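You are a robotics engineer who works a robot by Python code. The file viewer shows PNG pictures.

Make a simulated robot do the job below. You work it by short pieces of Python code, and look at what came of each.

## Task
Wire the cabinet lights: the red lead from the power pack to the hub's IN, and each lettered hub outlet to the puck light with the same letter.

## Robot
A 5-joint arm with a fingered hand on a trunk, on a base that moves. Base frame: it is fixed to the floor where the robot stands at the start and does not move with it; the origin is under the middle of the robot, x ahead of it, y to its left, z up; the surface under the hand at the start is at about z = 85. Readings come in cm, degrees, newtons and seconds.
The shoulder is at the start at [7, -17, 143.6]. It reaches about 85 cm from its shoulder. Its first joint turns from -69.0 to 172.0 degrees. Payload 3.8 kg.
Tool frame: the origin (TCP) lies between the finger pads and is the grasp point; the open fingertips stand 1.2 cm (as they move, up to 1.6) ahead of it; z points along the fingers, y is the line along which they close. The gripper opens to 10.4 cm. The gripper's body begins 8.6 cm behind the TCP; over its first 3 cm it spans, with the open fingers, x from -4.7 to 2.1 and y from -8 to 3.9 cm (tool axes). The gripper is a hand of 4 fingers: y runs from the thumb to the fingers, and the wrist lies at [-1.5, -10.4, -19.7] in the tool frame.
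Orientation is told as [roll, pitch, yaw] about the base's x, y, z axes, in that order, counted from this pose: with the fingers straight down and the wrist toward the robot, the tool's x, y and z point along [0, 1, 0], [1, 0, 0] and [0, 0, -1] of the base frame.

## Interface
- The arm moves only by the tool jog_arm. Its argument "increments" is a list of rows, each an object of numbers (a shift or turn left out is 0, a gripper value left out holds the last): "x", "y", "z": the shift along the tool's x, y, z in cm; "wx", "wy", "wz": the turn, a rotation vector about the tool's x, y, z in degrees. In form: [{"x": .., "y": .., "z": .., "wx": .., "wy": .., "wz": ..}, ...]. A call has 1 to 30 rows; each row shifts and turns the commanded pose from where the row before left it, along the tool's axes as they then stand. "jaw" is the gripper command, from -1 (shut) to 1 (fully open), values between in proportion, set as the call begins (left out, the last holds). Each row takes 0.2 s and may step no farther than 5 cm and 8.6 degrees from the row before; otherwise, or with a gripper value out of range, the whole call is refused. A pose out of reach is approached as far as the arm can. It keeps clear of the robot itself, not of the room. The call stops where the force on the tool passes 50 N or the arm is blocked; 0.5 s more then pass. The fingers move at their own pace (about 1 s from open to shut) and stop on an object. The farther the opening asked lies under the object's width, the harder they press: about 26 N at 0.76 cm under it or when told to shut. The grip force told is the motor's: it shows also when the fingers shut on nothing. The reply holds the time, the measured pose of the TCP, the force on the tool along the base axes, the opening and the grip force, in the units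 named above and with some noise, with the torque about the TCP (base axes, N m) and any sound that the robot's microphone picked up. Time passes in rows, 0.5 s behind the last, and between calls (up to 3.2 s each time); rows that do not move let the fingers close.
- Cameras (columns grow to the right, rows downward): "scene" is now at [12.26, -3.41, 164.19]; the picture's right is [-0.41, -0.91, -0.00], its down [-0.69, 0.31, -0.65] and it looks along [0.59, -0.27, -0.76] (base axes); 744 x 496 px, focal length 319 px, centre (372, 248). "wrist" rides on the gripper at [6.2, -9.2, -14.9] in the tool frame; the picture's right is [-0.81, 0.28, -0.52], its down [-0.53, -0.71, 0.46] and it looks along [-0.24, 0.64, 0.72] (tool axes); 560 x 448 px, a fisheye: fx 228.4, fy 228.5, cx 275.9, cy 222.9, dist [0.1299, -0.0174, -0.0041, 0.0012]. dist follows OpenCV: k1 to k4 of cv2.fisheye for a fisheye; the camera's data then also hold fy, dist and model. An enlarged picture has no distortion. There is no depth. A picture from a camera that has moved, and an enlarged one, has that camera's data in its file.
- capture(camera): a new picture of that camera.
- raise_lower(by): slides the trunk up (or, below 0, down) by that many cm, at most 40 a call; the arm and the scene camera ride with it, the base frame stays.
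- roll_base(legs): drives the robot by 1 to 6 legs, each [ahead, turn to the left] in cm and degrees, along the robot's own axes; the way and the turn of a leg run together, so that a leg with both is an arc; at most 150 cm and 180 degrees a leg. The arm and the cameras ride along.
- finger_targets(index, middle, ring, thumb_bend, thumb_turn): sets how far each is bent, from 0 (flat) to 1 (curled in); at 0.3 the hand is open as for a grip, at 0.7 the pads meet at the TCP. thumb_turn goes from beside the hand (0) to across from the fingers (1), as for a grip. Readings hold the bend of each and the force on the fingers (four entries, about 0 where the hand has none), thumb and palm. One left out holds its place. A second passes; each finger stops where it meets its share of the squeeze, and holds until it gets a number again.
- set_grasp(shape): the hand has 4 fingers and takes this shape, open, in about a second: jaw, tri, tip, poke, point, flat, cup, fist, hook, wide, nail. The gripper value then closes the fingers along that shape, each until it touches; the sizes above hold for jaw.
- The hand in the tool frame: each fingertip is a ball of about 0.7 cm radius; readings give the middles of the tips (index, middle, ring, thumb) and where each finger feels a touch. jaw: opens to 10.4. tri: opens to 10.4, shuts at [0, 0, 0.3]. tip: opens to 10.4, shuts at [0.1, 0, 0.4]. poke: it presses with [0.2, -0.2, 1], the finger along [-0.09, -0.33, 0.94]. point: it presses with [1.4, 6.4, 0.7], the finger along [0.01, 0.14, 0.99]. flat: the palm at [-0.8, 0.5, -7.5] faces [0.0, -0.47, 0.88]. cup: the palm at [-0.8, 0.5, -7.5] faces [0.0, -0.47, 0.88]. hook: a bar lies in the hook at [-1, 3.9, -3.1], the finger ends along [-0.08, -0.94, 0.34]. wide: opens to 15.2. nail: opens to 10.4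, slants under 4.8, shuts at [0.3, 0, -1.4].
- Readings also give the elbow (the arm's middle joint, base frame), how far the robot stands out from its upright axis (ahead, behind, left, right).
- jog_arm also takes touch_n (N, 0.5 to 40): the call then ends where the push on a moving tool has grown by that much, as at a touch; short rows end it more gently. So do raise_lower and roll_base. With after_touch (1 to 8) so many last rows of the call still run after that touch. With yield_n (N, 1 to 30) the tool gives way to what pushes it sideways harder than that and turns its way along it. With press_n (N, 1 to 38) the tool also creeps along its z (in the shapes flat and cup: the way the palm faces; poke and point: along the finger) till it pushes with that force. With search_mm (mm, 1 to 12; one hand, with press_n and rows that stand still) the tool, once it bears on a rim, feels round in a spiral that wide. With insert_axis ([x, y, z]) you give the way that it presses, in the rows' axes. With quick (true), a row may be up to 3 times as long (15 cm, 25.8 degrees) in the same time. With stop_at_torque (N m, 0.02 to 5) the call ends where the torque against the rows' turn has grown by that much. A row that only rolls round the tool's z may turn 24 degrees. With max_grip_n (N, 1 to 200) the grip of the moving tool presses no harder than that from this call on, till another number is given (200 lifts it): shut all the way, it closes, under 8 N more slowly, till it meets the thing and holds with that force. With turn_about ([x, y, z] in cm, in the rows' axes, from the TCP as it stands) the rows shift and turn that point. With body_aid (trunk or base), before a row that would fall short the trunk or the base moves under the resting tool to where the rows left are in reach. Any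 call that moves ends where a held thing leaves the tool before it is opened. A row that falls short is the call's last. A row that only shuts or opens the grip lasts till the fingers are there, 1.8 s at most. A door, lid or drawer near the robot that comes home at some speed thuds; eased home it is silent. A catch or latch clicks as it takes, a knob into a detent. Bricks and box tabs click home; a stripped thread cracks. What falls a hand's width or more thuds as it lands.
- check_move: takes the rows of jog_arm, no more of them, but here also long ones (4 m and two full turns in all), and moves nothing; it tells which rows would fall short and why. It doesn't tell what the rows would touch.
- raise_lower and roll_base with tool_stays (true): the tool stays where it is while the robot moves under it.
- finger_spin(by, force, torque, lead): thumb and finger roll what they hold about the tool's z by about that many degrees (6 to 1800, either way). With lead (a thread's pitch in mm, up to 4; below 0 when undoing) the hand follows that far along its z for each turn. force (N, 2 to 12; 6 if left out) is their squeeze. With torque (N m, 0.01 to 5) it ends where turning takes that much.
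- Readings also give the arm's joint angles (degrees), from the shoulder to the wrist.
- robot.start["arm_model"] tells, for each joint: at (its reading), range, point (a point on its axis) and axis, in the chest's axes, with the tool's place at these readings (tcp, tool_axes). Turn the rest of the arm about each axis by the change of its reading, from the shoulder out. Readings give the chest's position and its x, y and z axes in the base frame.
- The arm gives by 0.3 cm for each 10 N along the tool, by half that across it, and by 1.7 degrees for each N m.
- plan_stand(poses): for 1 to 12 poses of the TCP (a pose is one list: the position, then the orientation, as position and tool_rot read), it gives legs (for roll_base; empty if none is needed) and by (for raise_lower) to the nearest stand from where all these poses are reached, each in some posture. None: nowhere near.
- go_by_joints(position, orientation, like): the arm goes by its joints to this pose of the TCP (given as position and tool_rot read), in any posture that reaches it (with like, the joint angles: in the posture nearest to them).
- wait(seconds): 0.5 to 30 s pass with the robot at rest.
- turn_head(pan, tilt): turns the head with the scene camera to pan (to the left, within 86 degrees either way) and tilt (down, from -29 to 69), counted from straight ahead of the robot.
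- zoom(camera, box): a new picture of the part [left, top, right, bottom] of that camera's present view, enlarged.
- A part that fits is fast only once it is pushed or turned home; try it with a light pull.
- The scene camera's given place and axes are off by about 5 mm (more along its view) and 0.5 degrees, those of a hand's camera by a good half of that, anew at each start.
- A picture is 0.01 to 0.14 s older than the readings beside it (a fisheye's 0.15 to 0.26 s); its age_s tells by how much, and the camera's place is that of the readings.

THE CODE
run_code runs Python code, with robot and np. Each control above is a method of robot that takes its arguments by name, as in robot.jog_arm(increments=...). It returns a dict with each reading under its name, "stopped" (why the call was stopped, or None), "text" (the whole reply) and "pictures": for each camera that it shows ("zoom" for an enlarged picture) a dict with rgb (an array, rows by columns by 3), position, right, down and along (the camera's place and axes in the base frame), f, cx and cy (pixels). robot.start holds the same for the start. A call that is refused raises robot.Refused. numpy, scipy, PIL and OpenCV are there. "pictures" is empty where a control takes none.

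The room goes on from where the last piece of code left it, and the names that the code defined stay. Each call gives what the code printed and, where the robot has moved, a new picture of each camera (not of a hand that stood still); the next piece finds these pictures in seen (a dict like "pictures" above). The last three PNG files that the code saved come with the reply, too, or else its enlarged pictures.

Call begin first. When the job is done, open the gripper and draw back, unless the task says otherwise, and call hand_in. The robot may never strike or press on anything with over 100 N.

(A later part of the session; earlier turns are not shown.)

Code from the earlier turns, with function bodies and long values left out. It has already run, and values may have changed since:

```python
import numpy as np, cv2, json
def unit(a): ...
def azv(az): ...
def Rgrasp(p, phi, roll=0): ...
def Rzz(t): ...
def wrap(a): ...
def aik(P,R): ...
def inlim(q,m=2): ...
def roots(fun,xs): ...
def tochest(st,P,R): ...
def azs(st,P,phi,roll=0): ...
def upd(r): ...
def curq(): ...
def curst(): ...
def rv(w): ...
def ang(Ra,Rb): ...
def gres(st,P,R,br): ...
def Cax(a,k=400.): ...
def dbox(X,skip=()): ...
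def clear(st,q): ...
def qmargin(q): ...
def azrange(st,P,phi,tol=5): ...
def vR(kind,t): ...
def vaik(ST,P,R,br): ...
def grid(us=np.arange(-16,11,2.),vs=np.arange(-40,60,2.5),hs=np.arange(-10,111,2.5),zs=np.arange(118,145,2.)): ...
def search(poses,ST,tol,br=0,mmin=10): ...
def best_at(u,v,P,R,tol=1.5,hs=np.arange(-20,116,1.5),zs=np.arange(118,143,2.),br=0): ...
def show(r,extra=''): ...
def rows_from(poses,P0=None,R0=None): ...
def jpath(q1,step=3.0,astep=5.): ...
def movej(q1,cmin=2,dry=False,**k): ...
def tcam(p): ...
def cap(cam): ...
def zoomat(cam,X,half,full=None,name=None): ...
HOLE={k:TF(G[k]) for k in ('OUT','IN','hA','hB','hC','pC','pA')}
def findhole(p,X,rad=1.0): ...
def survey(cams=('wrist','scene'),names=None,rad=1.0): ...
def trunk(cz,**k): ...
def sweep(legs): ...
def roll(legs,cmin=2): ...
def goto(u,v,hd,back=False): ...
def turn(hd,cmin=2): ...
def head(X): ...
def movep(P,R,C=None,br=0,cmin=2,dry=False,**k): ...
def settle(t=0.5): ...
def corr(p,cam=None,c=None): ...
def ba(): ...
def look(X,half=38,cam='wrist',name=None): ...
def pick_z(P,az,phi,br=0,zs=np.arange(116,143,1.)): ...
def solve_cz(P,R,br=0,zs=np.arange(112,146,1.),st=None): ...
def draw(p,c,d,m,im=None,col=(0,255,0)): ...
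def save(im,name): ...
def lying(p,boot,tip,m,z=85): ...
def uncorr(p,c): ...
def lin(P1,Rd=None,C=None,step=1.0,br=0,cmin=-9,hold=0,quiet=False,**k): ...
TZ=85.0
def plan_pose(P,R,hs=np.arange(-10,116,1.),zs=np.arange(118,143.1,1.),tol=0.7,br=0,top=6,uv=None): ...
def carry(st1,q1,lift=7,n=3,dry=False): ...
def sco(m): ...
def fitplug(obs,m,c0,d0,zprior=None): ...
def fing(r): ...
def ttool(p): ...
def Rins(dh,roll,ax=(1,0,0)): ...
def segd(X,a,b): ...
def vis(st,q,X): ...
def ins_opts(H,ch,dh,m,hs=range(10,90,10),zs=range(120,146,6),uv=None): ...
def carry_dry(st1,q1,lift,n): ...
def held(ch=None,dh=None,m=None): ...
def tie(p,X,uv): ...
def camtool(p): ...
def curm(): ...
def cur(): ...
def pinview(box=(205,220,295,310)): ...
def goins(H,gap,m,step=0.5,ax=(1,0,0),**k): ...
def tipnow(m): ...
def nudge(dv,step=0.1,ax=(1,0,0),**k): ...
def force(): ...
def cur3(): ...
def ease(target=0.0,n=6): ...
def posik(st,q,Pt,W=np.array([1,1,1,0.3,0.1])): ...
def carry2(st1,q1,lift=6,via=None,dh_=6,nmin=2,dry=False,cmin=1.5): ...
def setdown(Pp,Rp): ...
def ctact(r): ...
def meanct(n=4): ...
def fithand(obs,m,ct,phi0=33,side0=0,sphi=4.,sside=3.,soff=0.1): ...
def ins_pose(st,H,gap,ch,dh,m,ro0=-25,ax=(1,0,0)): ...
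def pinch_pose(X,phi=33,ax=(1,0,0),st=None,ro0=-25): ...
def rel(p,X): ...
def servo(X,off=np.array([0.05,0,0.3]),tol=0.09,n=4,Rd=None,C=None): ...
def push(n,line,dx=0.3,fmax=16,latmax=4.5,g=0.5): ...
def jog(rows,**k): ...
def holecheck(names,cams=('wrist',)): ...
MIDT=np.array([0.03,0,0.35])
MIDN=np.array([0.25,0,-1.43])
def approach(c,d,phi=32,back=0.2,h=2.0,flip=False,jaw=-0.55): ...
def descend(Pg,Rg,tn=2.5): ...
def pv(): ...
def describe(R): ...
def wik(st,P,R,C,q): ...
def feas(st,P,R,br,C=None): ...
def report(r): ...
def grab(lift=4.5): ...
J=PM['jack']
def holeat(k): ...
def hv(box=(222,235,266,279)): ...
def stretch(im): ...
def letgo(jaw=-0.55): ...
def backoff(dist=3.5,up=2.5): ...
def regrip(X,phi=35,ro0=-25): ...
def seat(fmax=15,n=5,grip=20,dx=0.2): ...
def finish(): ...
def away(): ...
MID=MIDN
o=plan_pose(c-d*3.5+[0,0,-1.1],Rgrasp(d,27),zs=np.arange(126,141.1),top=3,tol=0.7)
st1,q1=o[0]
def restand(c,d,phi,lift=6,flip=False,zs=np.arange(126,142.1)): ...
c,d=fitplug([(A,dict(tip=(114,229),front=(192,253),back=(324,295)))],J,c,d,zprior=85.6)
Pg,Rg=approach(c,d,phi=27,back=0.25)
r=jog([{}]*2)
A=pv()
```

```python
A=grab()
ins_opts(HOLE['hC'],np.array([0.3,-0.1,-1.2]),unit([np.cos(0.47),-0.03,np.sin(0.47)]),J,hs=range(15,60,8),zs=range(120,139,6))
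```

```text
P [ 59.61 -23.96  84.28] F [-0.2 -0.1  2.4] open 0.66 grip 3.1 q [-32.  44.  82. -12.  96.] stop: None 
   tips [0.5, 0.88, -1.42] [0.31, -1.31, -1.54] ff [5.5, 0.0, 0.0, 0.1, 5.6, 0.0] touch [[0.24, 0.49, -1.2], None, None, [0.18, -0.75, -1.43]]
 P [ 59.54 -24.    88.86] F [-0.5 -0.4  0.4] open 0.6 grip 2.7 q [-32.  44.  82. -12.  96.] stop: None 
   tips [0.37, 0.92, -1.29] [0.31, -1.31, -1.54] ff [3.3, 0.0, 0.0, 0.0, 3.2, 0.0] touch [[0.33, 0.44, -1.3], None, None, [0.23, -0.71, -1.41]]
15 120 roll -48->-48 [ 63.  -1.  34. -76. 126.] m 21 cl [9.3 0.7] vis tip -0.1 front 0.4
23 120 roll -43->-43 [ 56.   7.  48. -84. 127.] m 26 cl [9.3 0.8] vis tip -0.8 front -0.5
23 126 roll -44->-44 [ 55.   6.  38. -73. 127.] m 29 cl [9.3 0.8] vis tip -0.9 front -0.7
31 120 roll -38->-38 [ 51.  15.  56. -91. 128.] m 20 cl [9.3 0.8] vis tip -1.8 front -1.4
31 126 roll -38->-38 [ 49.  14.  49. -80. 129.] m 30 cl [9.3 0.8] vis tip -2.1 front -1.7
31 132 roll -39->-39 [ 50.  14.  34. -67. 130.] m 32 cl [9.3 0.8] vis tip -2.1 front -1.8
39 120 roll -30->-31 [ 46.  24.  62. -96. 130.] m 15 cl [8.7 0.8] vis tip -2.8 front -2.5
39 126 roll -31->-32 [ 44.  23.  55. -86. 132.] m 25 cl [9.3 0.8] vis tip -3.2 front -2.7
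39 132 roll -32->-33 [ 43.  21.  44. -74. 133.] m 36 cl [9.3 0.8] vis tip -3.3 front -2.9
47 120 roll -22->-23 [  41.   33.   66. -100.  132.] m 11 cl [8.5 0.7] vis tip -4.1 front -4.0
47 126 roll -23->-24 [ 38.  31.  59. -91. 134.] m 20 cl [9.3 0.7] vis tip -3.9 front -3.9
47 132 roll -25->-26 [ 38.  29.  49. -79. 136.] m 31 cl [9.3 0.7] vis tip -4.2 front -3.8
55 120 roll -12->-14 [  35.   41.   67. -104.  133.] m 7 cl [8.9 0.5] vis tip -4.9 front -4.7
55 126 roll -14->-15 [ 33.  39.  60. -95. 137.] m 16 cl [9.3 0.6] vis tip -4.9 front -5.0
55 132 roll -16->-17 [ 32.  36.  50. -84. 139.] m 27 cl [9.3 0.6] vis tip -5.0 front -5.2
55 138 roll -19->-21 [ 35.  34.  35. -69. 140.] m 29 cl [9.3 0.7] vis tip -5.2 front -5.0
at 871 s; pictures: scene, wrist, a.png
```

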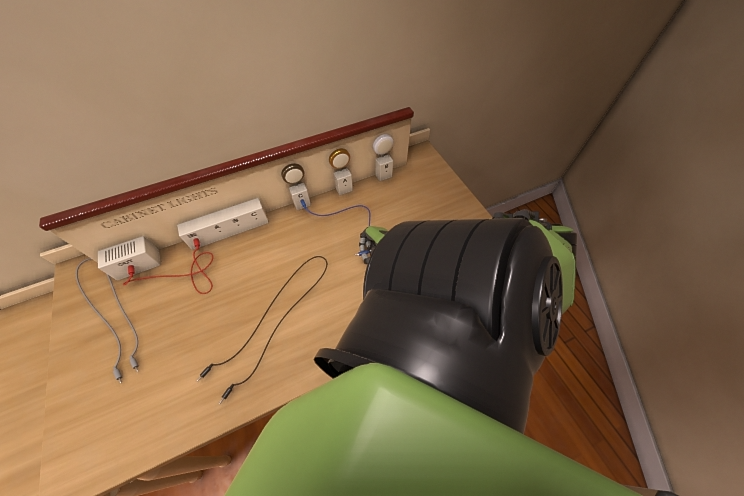

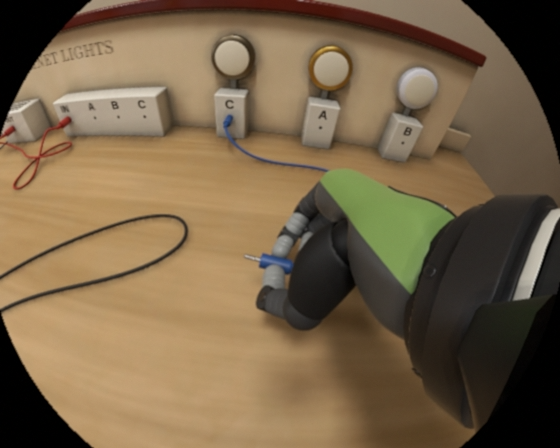

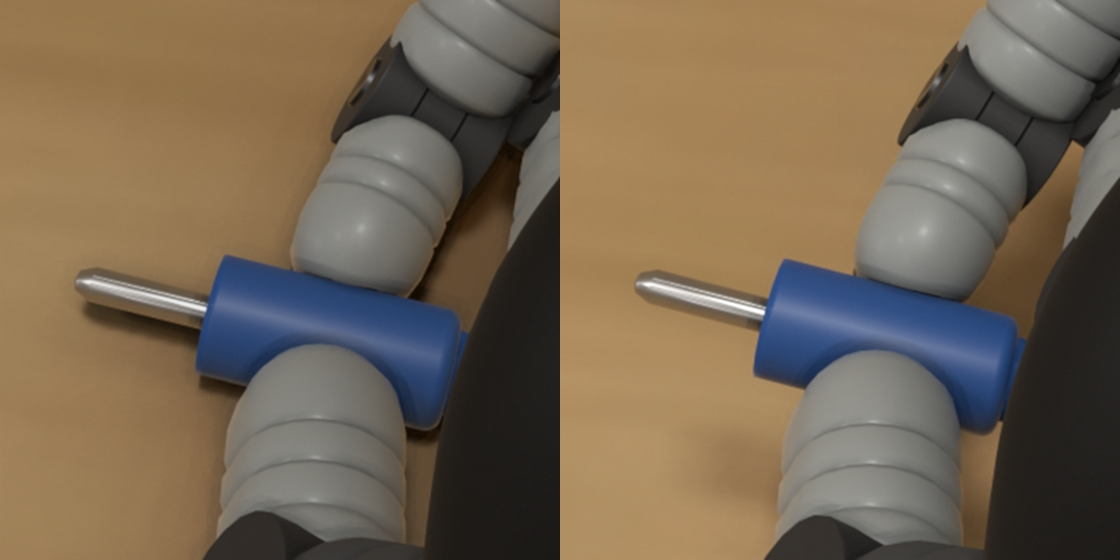

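```python
ch,dh=fithand([(A,dict(tip=(77,286),front=(212,319),back=(440,378)))],J,np.array([0.24,-0.17,-1.22]),phi0=27,side0=-2,sphi=3)
print(ch,dh)
held(ch,dh,J)
print(curst(),cur3())
import inspect
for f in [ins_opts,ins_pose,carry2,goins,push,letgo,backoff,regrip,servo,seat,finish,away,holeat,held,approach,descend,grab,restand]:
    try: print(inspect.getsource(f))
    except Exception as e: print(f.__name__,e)
```

```text
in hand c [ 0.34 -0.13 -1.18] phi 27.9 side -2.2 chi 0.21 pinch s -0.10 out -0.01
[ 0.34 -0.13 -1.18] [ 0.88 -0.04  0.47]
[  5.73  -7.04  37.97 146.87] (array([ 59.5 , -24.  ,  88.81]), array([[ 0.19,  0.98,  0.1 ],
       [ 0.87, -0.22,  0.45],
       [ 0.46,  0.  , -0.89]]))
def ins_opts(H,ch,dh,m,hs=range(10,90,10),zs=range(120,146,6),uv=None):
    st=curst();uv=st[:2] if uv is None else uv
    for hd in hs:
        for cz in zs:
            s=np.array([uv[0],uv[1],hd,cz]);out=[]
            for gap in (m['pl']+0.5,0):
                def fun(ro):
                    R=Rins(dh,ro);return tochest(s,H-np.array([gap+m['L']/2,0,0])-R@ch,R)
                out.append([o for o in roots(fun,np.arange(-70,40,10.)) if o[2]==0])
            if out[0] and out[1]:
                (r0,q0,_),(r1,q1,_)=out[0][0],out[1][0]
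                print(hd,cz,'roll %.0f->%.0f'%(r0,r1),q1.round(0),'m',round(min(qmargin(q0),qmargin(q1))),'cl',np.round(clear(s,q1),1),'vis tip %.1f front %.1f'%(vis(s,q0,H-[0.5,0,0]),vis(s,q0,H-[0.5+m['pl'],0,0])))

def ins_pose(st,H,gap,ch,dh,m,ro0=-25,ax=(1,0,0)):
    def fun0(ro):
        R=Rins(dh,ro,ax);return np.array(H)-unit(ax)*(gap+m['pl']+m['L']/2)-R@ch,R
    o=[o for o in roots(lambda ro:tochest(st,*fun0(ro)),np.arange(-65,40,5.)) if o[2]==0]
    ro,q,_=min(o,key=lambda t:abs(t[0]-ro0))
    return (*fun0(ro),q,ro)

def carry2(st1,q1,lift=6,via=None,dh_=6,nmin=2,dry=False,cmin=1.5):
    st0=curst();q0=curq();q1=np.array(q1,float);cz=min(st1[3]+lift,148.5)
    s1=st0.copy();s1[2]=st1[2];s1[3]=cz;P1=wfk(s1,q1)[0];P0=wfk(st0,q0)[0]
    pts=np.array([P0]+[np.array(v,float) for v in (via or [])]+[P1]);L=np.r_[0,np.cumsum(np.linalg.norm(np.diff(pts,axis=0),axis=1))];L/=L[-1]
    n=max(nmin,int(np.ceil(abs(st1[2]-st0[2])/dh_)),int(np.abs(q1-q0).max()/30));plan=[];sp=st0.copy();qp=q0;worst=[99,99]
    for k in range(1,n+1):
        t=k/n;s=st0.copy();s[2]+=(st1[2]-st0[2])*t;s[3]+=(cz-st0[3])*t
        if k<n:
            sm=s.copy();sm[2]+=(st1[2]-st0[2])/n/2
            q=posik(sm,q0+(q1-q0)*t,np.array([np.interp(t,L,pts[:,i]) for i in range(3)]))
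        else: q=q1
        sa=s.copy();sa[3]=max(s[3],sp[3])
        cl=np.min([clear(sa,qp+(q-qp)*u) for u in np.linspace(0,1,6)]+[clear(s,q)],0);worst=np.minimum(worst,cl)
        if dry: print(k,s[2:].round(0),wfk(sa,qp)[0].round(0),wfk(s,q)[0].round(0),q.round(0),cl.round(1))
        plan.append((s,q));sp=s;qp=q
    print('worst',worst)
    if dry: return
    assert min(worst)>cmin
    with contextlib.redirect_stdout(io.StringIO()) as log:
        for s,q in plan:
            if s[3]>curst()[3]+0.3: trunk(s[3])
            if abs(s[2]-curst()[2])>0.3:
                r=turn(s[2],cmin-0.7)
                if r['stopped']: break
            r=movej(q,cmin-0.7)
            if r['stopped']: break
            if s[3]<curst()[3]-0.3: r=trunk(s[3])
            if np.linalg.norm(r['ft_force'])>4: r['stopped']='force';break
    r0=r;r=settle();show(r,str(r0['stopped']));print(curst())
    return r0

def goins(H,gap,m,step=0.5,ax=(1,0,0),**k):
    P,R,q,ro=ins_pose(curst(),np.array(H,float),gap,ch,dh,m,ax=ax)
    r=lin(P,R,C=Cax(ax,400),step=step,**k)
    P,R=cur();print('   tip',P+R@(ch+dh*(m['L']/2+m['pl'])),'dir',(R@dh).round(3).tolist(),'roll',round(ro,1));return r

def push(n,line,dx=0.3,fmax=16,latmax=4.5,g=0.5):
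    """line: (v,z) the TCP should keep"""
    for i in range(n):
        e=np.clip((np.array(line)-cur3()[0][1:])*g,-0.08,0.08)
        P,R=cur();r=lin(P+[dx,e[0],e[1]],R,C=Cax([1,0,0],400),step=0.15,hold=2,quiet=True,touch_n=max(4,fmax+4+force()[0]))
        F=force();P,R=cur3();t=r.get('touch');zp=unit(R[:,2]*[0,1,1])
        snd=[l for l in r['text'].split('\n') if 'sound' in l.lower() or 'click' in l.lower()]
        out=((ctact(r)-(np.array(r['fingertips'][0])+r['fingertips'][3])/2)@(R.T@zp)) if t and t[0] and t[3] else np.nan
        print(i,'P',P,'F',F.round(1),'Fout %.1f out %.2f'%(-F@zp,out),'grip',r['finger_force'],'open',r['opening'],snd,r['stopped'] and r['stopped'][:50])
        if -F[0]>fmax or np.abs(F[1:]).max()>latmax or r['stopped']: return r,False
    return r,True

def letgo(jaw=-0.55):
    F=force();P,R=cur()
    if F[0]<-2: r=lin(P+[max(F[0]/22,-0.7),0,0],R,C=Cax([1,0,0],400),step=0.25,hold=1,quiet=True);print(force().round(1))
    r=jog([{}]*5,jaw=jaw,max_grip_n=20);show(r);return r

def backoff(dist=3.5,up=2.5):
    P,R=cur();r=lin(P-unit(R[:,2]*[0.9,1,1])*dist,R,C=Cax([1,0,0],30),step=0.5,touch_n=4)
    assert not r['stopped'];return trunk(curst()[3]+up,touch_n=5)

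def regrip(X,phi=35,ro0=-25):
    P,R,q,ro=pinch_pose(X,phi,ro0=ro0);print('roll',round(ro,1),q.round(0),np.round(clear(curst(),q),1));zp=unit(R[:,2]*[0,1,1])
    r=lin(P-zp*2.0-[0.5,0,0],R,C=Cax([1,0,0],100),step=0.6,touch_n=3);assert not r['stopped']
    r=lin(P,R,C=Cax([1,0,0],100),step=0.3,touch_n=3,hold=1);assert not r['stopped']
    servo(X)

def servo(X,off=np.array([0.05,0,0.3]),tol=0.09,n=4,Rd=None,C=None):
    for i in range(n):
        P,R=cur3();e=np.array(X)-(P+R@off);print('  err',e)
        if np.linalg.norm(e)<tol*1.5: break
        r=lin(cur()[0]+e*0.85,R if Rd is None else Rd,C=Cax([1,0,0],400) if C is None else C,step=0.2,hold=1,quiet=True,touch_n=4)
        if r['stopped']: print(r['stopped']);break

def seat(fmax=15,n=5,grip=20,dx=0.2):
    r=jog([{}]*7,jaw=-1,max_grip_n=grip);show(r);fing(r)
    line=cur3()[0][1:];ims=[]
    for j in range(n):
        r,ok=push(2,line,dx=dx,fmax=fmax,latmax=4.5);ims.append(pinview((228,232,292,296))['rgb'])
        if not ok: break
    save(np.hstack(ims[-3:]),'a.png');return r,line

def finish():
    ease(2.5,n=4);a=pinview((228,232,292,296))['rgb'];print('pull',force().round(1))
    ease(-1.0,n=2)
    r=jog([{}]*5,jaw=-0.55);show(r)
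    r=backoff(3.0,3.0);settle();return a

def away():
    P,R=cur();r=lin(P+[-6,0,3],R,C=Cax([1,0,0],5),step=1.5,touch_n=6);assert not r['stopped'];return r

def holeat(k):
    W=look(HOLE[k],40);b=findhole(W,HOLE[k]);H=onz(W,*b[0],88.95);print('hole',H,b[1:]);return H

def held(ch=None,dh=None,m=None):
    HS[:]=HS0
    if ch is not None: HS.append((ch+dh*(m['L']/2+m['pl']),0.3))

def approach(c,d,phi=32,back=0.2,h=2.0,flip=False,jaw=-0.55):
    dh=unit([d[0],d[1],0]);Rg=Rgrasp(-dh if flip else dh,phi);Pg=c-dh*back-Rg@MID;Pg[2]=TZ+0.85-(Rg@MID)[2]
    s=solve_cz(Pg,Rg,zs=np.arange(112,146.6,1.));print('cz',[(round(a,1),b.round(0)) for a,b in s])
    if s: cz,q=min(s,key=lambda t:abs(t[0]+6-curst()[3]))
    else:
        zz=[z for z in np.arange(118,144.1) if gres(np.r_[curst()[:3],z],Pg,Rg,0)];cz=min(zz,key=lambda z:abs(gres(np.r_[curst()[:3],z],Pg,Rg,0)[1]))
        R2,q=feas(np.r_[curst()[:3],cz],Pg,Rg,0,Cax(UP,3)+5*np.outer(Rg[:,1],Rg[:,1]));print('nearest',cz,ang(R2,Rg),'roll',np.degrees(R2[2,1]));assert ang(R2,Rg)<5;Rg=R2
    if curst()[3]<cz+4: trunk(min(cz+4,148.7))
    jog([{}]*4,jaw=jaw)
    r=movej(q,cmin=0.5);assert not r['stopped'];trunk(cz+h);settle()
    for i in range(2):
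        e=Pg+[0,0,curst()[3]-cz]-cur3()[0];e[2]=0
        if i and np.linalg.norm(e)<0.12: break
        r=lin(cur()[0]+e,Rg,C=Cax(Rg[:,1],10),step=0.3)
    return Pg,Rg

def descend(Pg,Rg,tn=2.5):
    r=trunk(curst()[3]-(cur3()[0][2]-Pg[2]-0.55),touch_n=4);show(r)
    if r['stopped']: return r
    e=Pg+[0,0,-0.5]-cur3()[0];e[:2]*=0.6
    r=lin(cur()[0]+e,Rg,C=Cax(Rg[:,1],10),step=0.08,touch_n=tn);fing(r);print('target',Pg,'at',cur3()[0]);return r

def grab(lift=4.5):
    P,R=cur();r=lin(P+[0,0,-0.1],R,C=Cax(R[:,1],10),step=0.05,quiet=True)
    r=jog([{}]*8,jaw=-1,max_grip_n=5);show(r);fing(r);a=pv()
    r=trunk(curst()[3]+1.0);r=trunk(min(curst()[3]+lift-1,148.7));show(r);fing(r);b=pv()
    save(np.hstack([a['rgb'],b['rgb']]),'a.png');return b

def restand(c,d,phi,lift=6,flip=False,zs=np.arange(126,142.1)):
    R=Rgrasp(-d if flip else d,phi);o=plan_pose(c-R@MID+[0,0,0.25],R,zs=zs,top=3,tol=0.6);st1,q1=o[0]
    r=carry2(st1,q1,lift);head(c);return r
at 871 s; pictures: none, as the robot has not moved
```

```python
ins_opts(HOLE['hC'],ch,dh,J,hs=(39,47,55,63),zs=(126,130,134))
st1=curst();st1[2]=47;st1[3]=131
P,R,q1,ro=ins_pose(st1,HOLE['hC'],4,ch,dh,J);print(P,ro,q1.round(0))
carry2(st1,q1,2.5,via=[[68,-10,91]],dry=True,nmin=3)
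r=robot.capture(camera='scene')
save(r['pictures']['scene']['rgb'],'a.png')
```

```text
39 126 roll -31->-32 [ 43.  23.  56. -86. 133.] m 25 cl [ 9.5 -0.3] vis tip -3.3 front -2.9
39 130 roll -32->-33 [ 43.  22.  49. -78. 134.] m 32 cl [ 9.5 -0.3] vis tip -3.4 front -3.0
39 134 roll -33->-34 [ 44.  21.  39. -69. 134.] m 36 cl [ 9.5 -0.3] vis tip -3.4 front -3.0
47 126 roll -23->-24 [ 38.  31.  60. -91. 135.] m 20 cl [ 9.5 -0.3] vis tip -3.9 front -3.9
47 130 roll -24->-25 [ 37.  30.  53. -84. 137.] m 27 cl [ 9.5 -0.3] vis tip -4.3 front -3.7
47 134 roll -26->-27 [ 37.  28.  45. -75. 138.] m 32 cl [ 9.5 -0.3] vis tip -4.5 front -3.8
55 126 roll -14->-15 [ 32.  39.  61. -95. 138.] m 16 cl [ 9.5 -0.3] vis tip -4.9 front -5.1
55 130 roll -15->-17 [ 31.  37.  55. -88. 140.] m 23 cl [ 9.5 -0.3] vis tip -4.8 front -5.3
55 134 roll -17->-19 [ 32.  36.  47. -79. 141.] m 29 cl [ 9.5 -0.3] vis tip -4.9 front -5.4
63 126 roll -3->-5 [ 26.  46.  59. -98. 140.] m 12 cl [ 9.5 -0.3] vis tip -3.3 front -3.9
63 130 roll -5->-7 [ 25.  44.  53. -91. 142.] m 19 cl [ 9.5 -0.3] vis tip -3.4 front -4.0
63 134 roll -8->-10 [ 26.  42.  46. -83. 144.] m 26 cl [ 9.5 -0.3] vis tip -3.5 front -4.2
[78.96  0.22 87.8 ] -23.69529383096332 [ 26.  29.  71. -92. 141.]
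1 [ 41. 142.] [ 60. -21.  89.] [ 65. -17.  90.] [-27.  45.  96. -39. 111.] [15.6  4.7]
2 [ 44. 138.] [ 65. -14.  90.] [71. -9. 91.] [ -7.  38.  97. -69. 126.] [17.   5.6]
3 [ 47. 134.] [71. -5. 91.] [79.  0. 90.] [ 26.  29.  71. -92. 141.] [15.   3.4]
worst [15.05  3.43]
at 871 s; pictures: a.png
```

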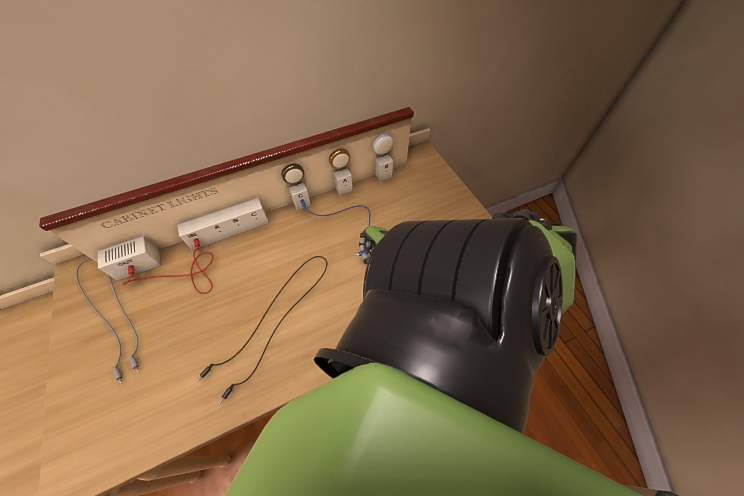

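```python
r=carry2(st1,q1,2.5,via=[[68,-10,91]],nmin=3)
fing(r)
r=trunk(st1[3],touch_n=3);show(r);settle()
head(HOLE['hC'])
H=holeat('hC')
a=pv();b=hv()
save(np.hstack([A['rgb'],a['rgb']]),'a.png')
print(tipnow(J))
```

```text
worst [15.05  3.43]
None P [79.03  0.39 90.31] F [-0.1 -0.2  0.2] open 0.59 grip 2.9 q [ 26.  29.  71. -92. 141.] stop: None 
[  5.78  -6.93  47.16 133.58]
   tips [0.37, 0.92, -1.29] [0.31, -1.31, -1.54] ff [3.1, 0.1, 0.1, 0.0, 3.0, 0.1] touch [[0.31, 0.29, -1.29], None, None, [0.22, -0.73, -1.31]]
 P [78.92  0.37 87.66] F [ 0.  -0.1 -0.8] open 0.59 grip 2.5 q [ 26.  29.  71. -92. 141.] stop: None 
hole [85.28 -0.16 88.95] (np.float64(0.03793933531228029), np.float64(0.08338518489679854))
[81.37  0.03 88.94]
at 888 s; pictures: scene, wrist, a.png
```

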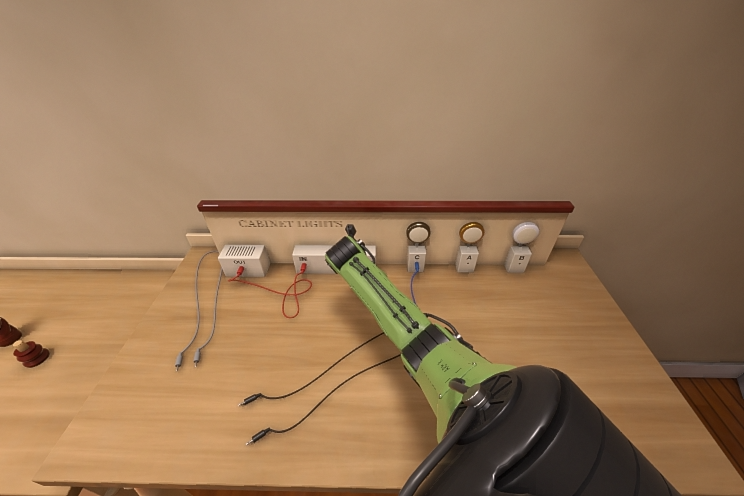

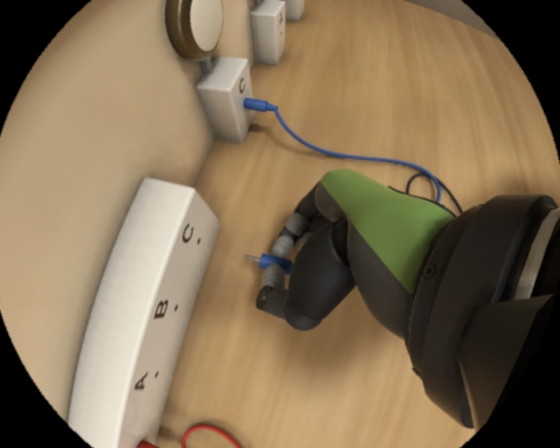

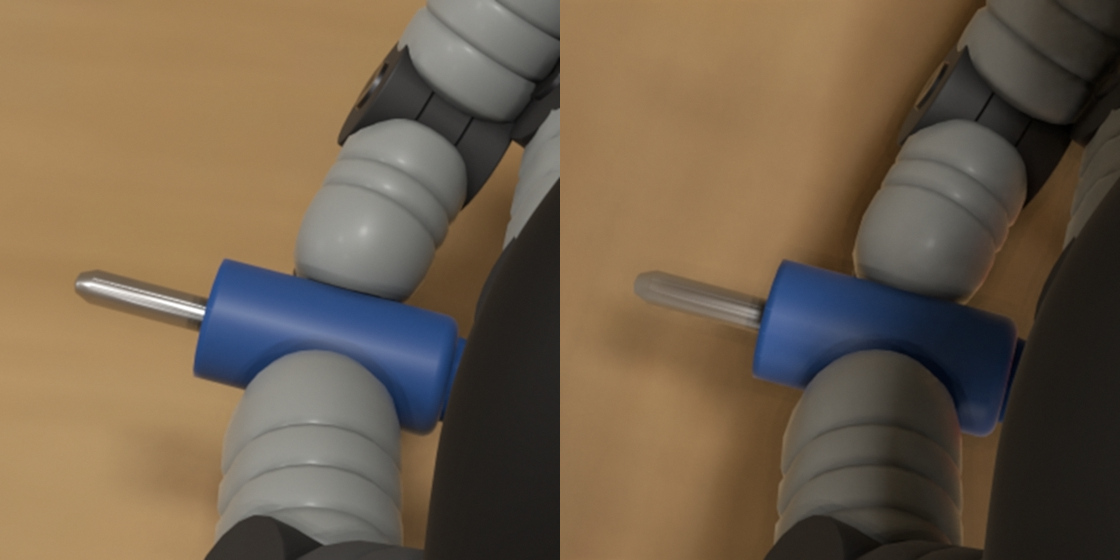

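```python
held()
r=goins(H,1.5,J,step=0.5,touch_n=3,hold=1)
a=hv()
r=goins(H,0.35,J,step=0.3,touch_n=2.5,hold=2)
b=hv()
def im(x): return x['rgb'] if isinstance(x,dict) else x
save(np.hstack([im(a),im(b)]),'a.png')
```

```text
dev 0.2 cl [12.4  2.4] P [81.4   0.19 87.62] F [-0.3 -0.7 -0.5] open 0.59 grip 2.8 q [ 30.  29.  63. -88. 140.] stop: None 
   tip [83.81 -0.12 88.78] dir [1.0, -0.004, 0.001] roll -24.2
dev 0.2 cl [11.3  2.4] P [82.47  0.28 87.81] F [-0.1 -0.  -0.4] open 0.59 grip 2.8 q [ 32.  29.  60. -86. 139.] stop: None 
   tip [84.83 -0.19 88.88] dir [1.0, 0.0, 0.003] roll -24.7
at 892 s; pictures: scene, wrist, a.png
```

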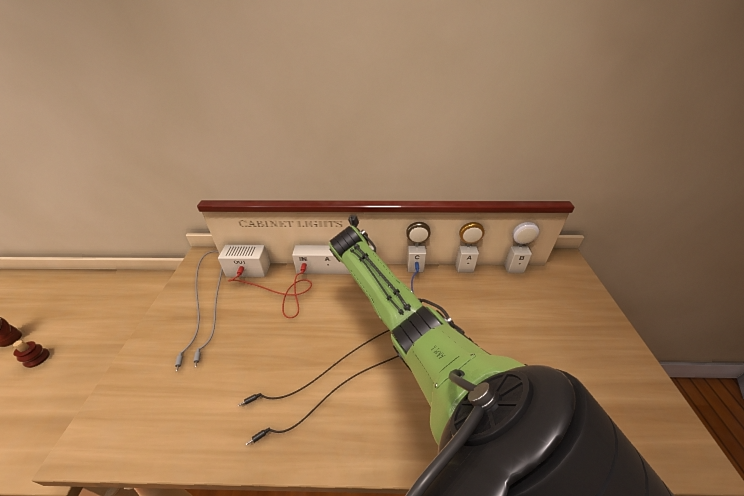

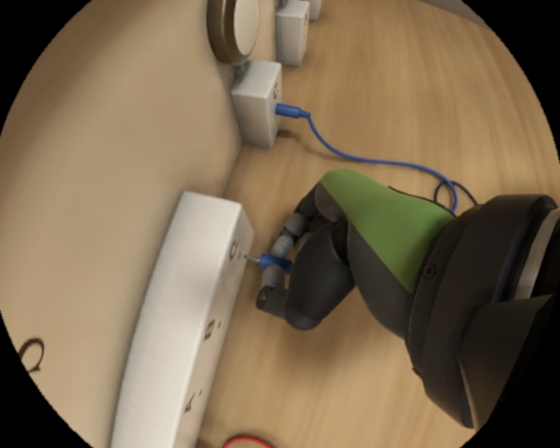

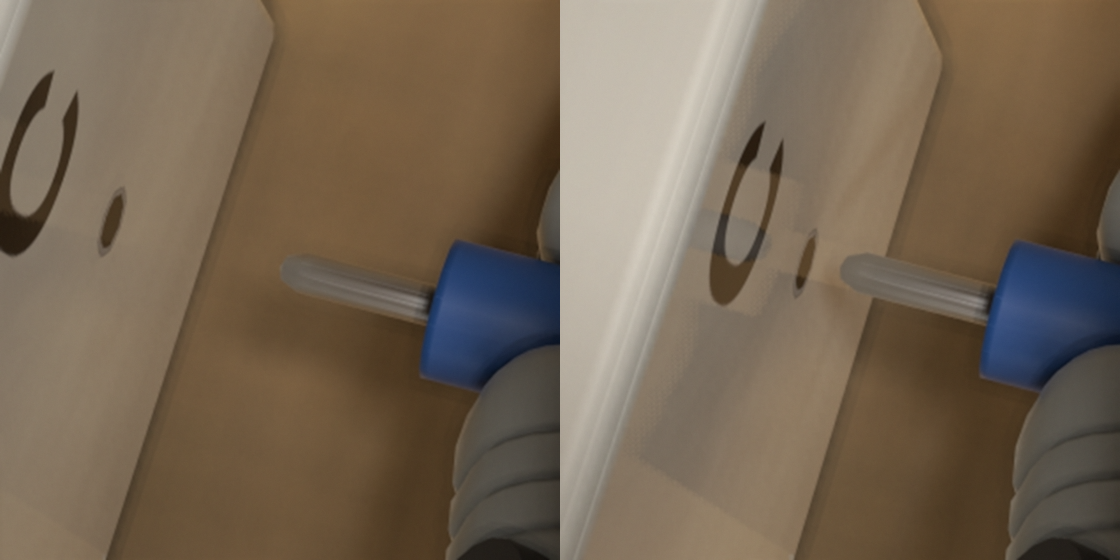

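```python
r=nudge([0.9,0,-0.02],step=0.06,touch_n=2.2,hold=2)
a=hv();print(tipnow(J),force())
save(im(a),'a.png')
```

```text
dev 0.3 cl [10.5  1.6] P [83.35  0.02 87.87] F [-2.2  0.4  0.4] open 0.59 grip 3.5 q [ 34.  30.  57. -84. 138.] stop: stopped in row 18: the force on the tool changed by as much as was asked; the commanded pose now lies on the row's line, as far along as the tool got 
   moved [ 0.71 -0.06  0.08]
[85.54 -0.25 88.97] [-2.18  0.45  0.43]
at 896 s; pictures: scene, wrist, a.png
```

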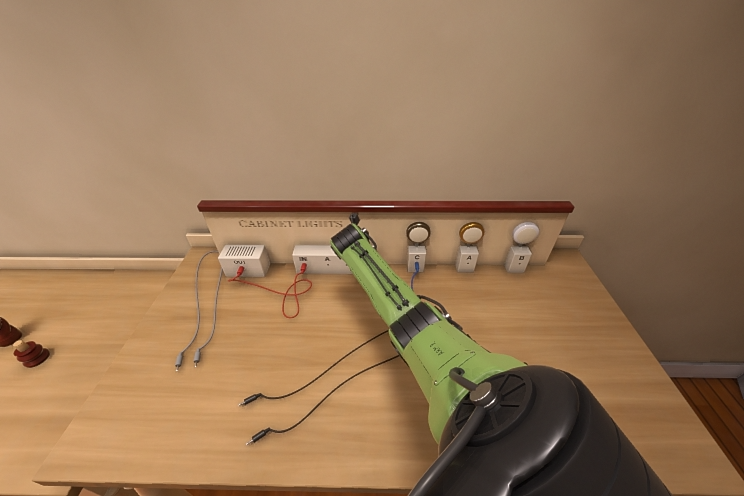

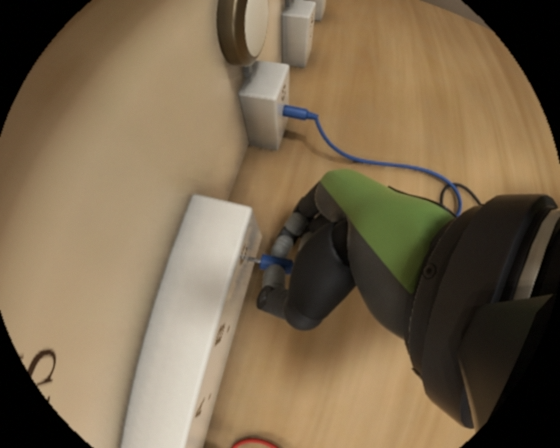

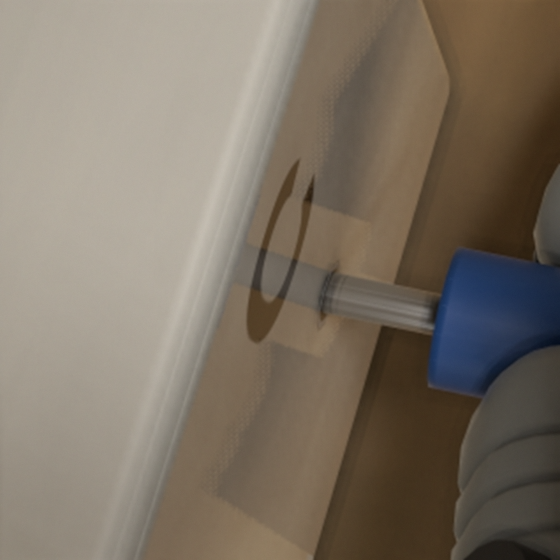

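```python
r=jog([{}]*4,jaw=-1,max_grip_n=12);show(r)
line=cur3()[0][1:]
r,ok=push(3,line,dx=0.2,fmax=6,latmax=3)
a=hv();b=pv();print(tipnow(J))
save(np.hstack([im(a),im(b)]),'a.png')
```

```text
P [83.35  0.02 87.86] F [-1.7 -0.1 -0.3] open 0.6 grip 5.4 q [ 34.  30.  56. -84. 138.] stop: None 
0 P [83.42  0.21 87.87] F [-2.9 -0.4 -0.1] Fout 0.1 out 0.31 grip 12.1 open 0.58 [] None
1 P [83.57  0.13 87.86] F [-3.4  0.5  0. ] Fout -0.1 out 0.24 grip 12.4 open 0.58 [] None
2 P [83.64  0.13 87.77] F [-5.7  2.  -0. ] Fout -0.9 out 0.21 grip 11.9 open 0.59 [] None
[85.92 -0.36 88.85]
at 900 s; pictures: scene, wrist, a.png
```

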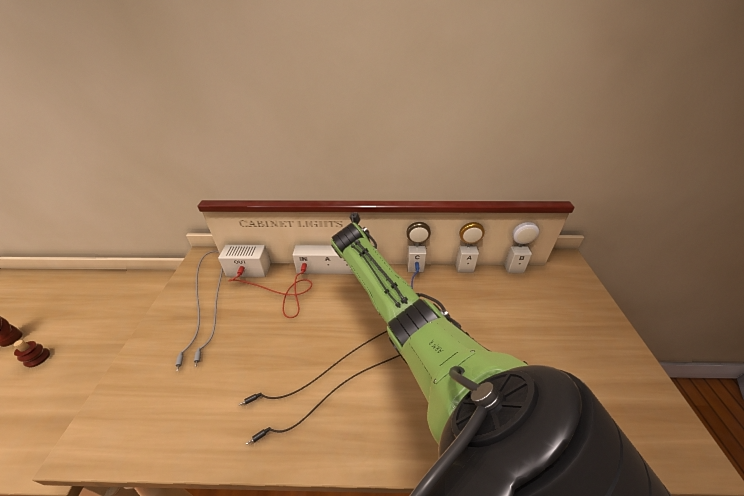

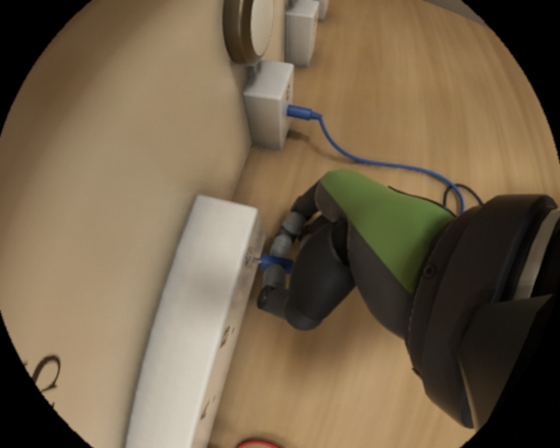

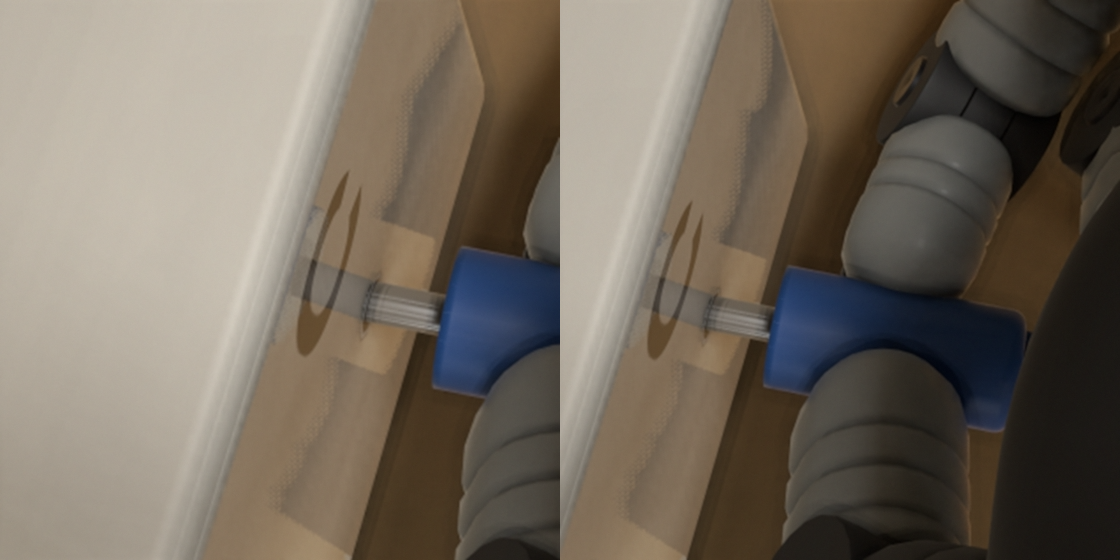

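```python
line=cur3()[0][1:]+[0.06,0.03]
r,ok=push(1,line,dx=0.15,fmax=7,latmax=3.5,g=1)
a=hv()
r=letgo();b=hv()
r=backoff();settle();c_=pinview((215,225,295,305))
save(np.hstack([im(a),im(b),im(c_)]),'a.png')
```

```text
0 P [83.88  0.21 87.79] F [-7.1  2.  -0.2] Fout -1.0 out 0.20 grip 12.1 open 0.58 [] None
[-1.6  1.4  0.1]
 P [83.95  0.25 87.93] F [-0.3  0.2 -0.2] open 2.32 grip 0.1 q [ 35.  30.  54. -83. 138.] stop: None 
dev 2.8 cl [10.3  1.6] P [82.32 -1.26 90.68] F [-0.3 -1.   0.5] open 2.32 grip 0.0 q [ 32.  31.  66. -92. 138.] stop: None
at 908 s; pictures: scene, wrist, a.png
```

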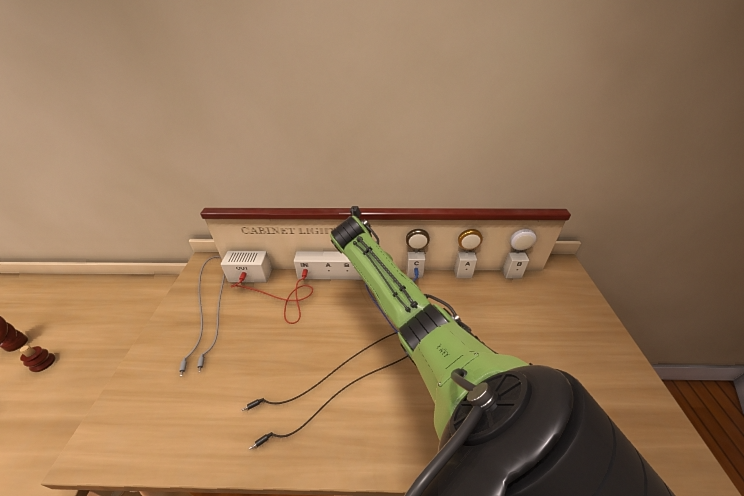

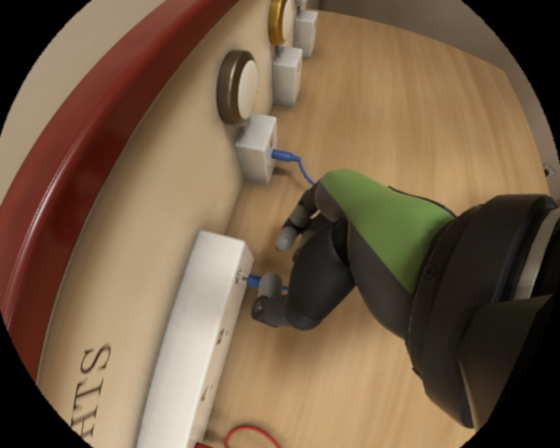

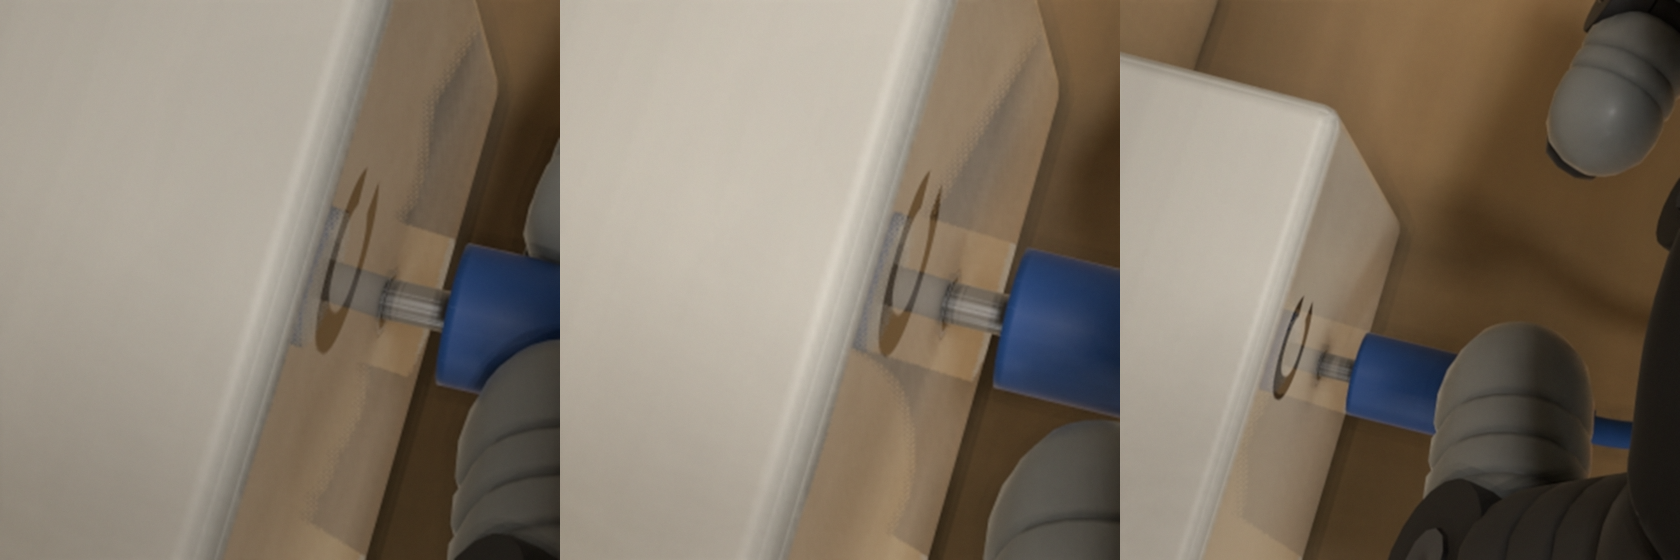

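```python
r=robot.set_grasp(shape='tip');upd(r);MID=MIDT;show(r)
r=jog([{}]*5,jaw=-0.5);show(r);settle()
W=look([83.6,-0.15,88.95],40)
c=np.array([83.56,-0.16,88.95]);d=np.array([1.,0,0])
save(draw(W,c,d,J),'a.png')
```

```text
P [82.38 -1.15 93.13] F [-0.2  1.2 -0.1] open 9.72 grip 0.1 q [ 32.  32.  66. -92. 138.] stop: None 
 P [82.38 -1.15 93.13] F [-0.1 -0.   0. ] open 2.39 grip 0.0 q [ 32.  32.  66. -92. 138.] stop: None 
at 912 s; pictures: scene, wrist, a.png
```

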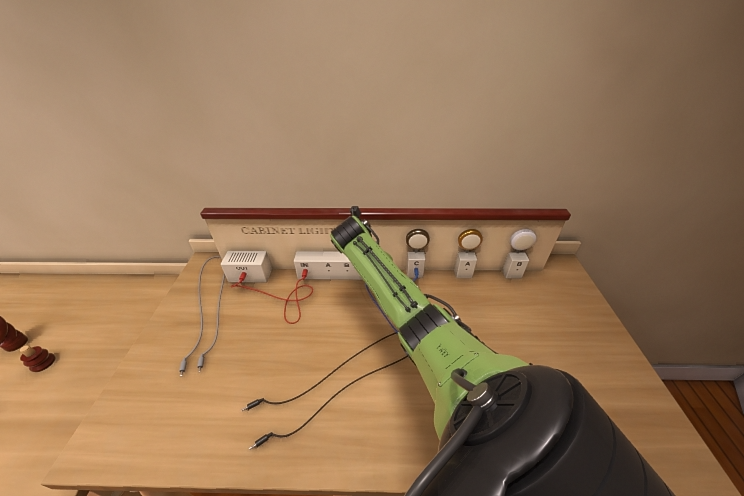

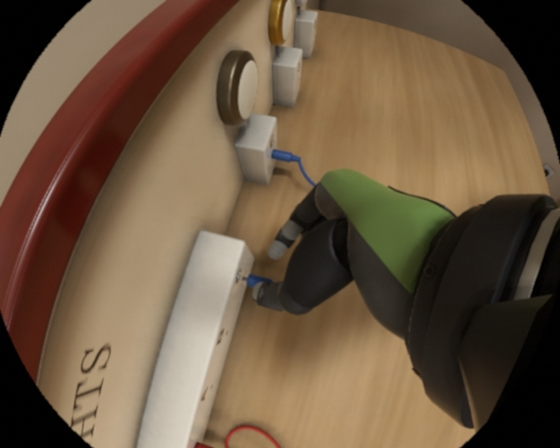

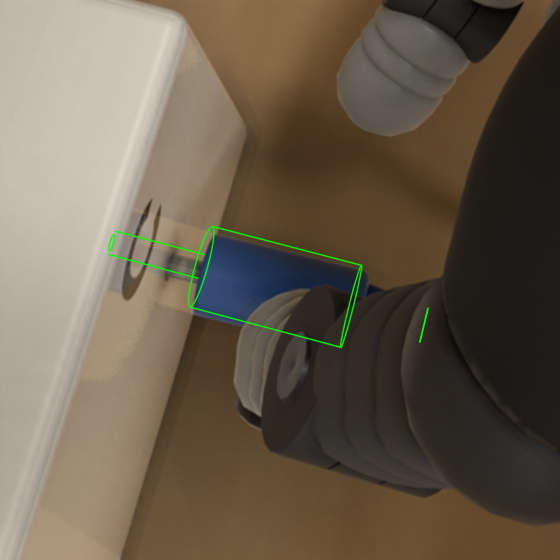

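```python
regrip(np.array([83.53-0.5,-0.10,88.93]))
a=pinview((228,232,292,296));save(im(a),'a.png');print(force())
```

```text
roll -28.4 [ 26.  30.  64. -78. 146.] [13.4  3. ]
dev 2.2 cl [12.7  4.2] P [82.33 -1.1  90.95] F [ 0.2 -0.  -0.3] open 2.38 grip 0.1 q [ 25.  31.  69. -83. 145.] stop: None 
dev 0.2 cl [13.4  3.1] P [82.91 -0.07 89.13] F [-0.5 -0.5 -0.8] open 2.38 grip 0.1 q [ 26.  30.  64. -78. 146.] stop: None 
  err [-0.01 -0.06  0.06]
[-0.53 -0.54 -0.8 ]
at 916 s; pictures: scene, wrist, a.png
```

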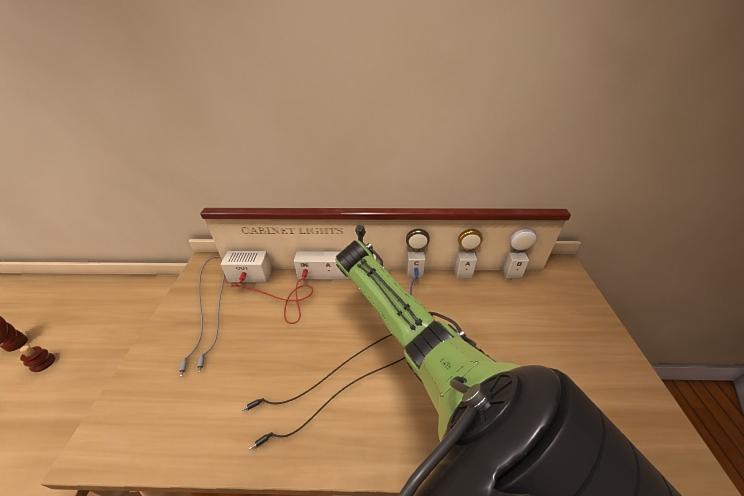

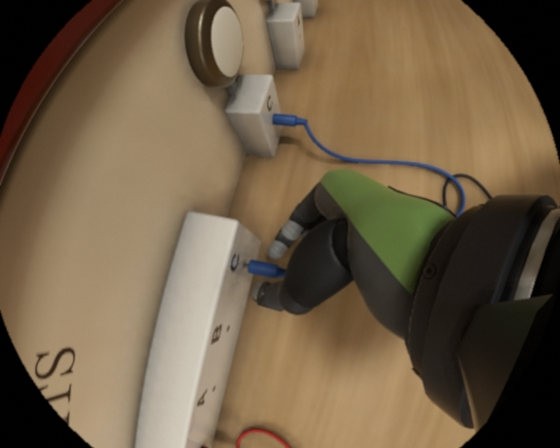

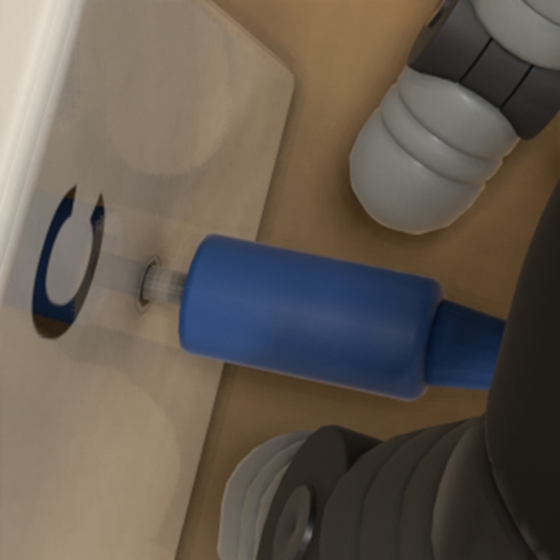

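```python
r,line=seat(fmax=15,n=4)
```

```text
P [82.9  -0.07 89.09] F [-0.4  0.4  0.1] open 0.6 grip 19.9 q [ 26.  30.  64. -78. 146.] stop: None 
   tips [0.25, 0.96, 0.37] [0.0, -1.09, 0.29] ff [18.4, 0.0, 0.0, 0.0, 18.8, 0.0] touch [[0.22, 0.65, 0.33], None, None, [0.13, -0.6, 0.17]]
0 P [82.88 -0.14 89.08] F [-3.9 -0.5  0.1] Fout 0.3 out -0.01 grip 20.3 open 0.55 [] None
1 P [82.98 -0.16 89.11] F [-7.3 -0.2 -0. ] Fout 0.1 out -0.04 grip 20.1 open 0.55 [] None
0 P [83.04 -0.17 89.18] F [-8.2 -1.  -0.1] Fout 0.4 out -0.04 grip 20.5 open 0.55 [] None
1 P [83.05 -0.08 89.07] F [-9.9 -1.5  0.2] Fout 0.9 out -0.10 grip 19.4 open 0.55 [] None
0 P [83.4  -0.1  88.96] F [-9.3 -1.2  1. ] Fout 1.4 out -0.09 grip 19.4 open 0.56 [] None
1 P [83.53 -0.07 89.02] F [-10.9   0.    0.5] Fout 0.5 out -0.05 grip 19.6 open 0.66 [] None
0 P [83.57 -0.1  89.05] F [-12.8   0.2  -0.3] Fout -0.3 out -0.07 grip 19.4 open 0.66 [] None
1 P [83.64 -0.05 89.04] F [-17.2  -0.7   0.6] Fout 0.9 out -0.05 grip 20.0 open 0.64 [] None
at 926 s; pictures: scene, wrist, a.png
```

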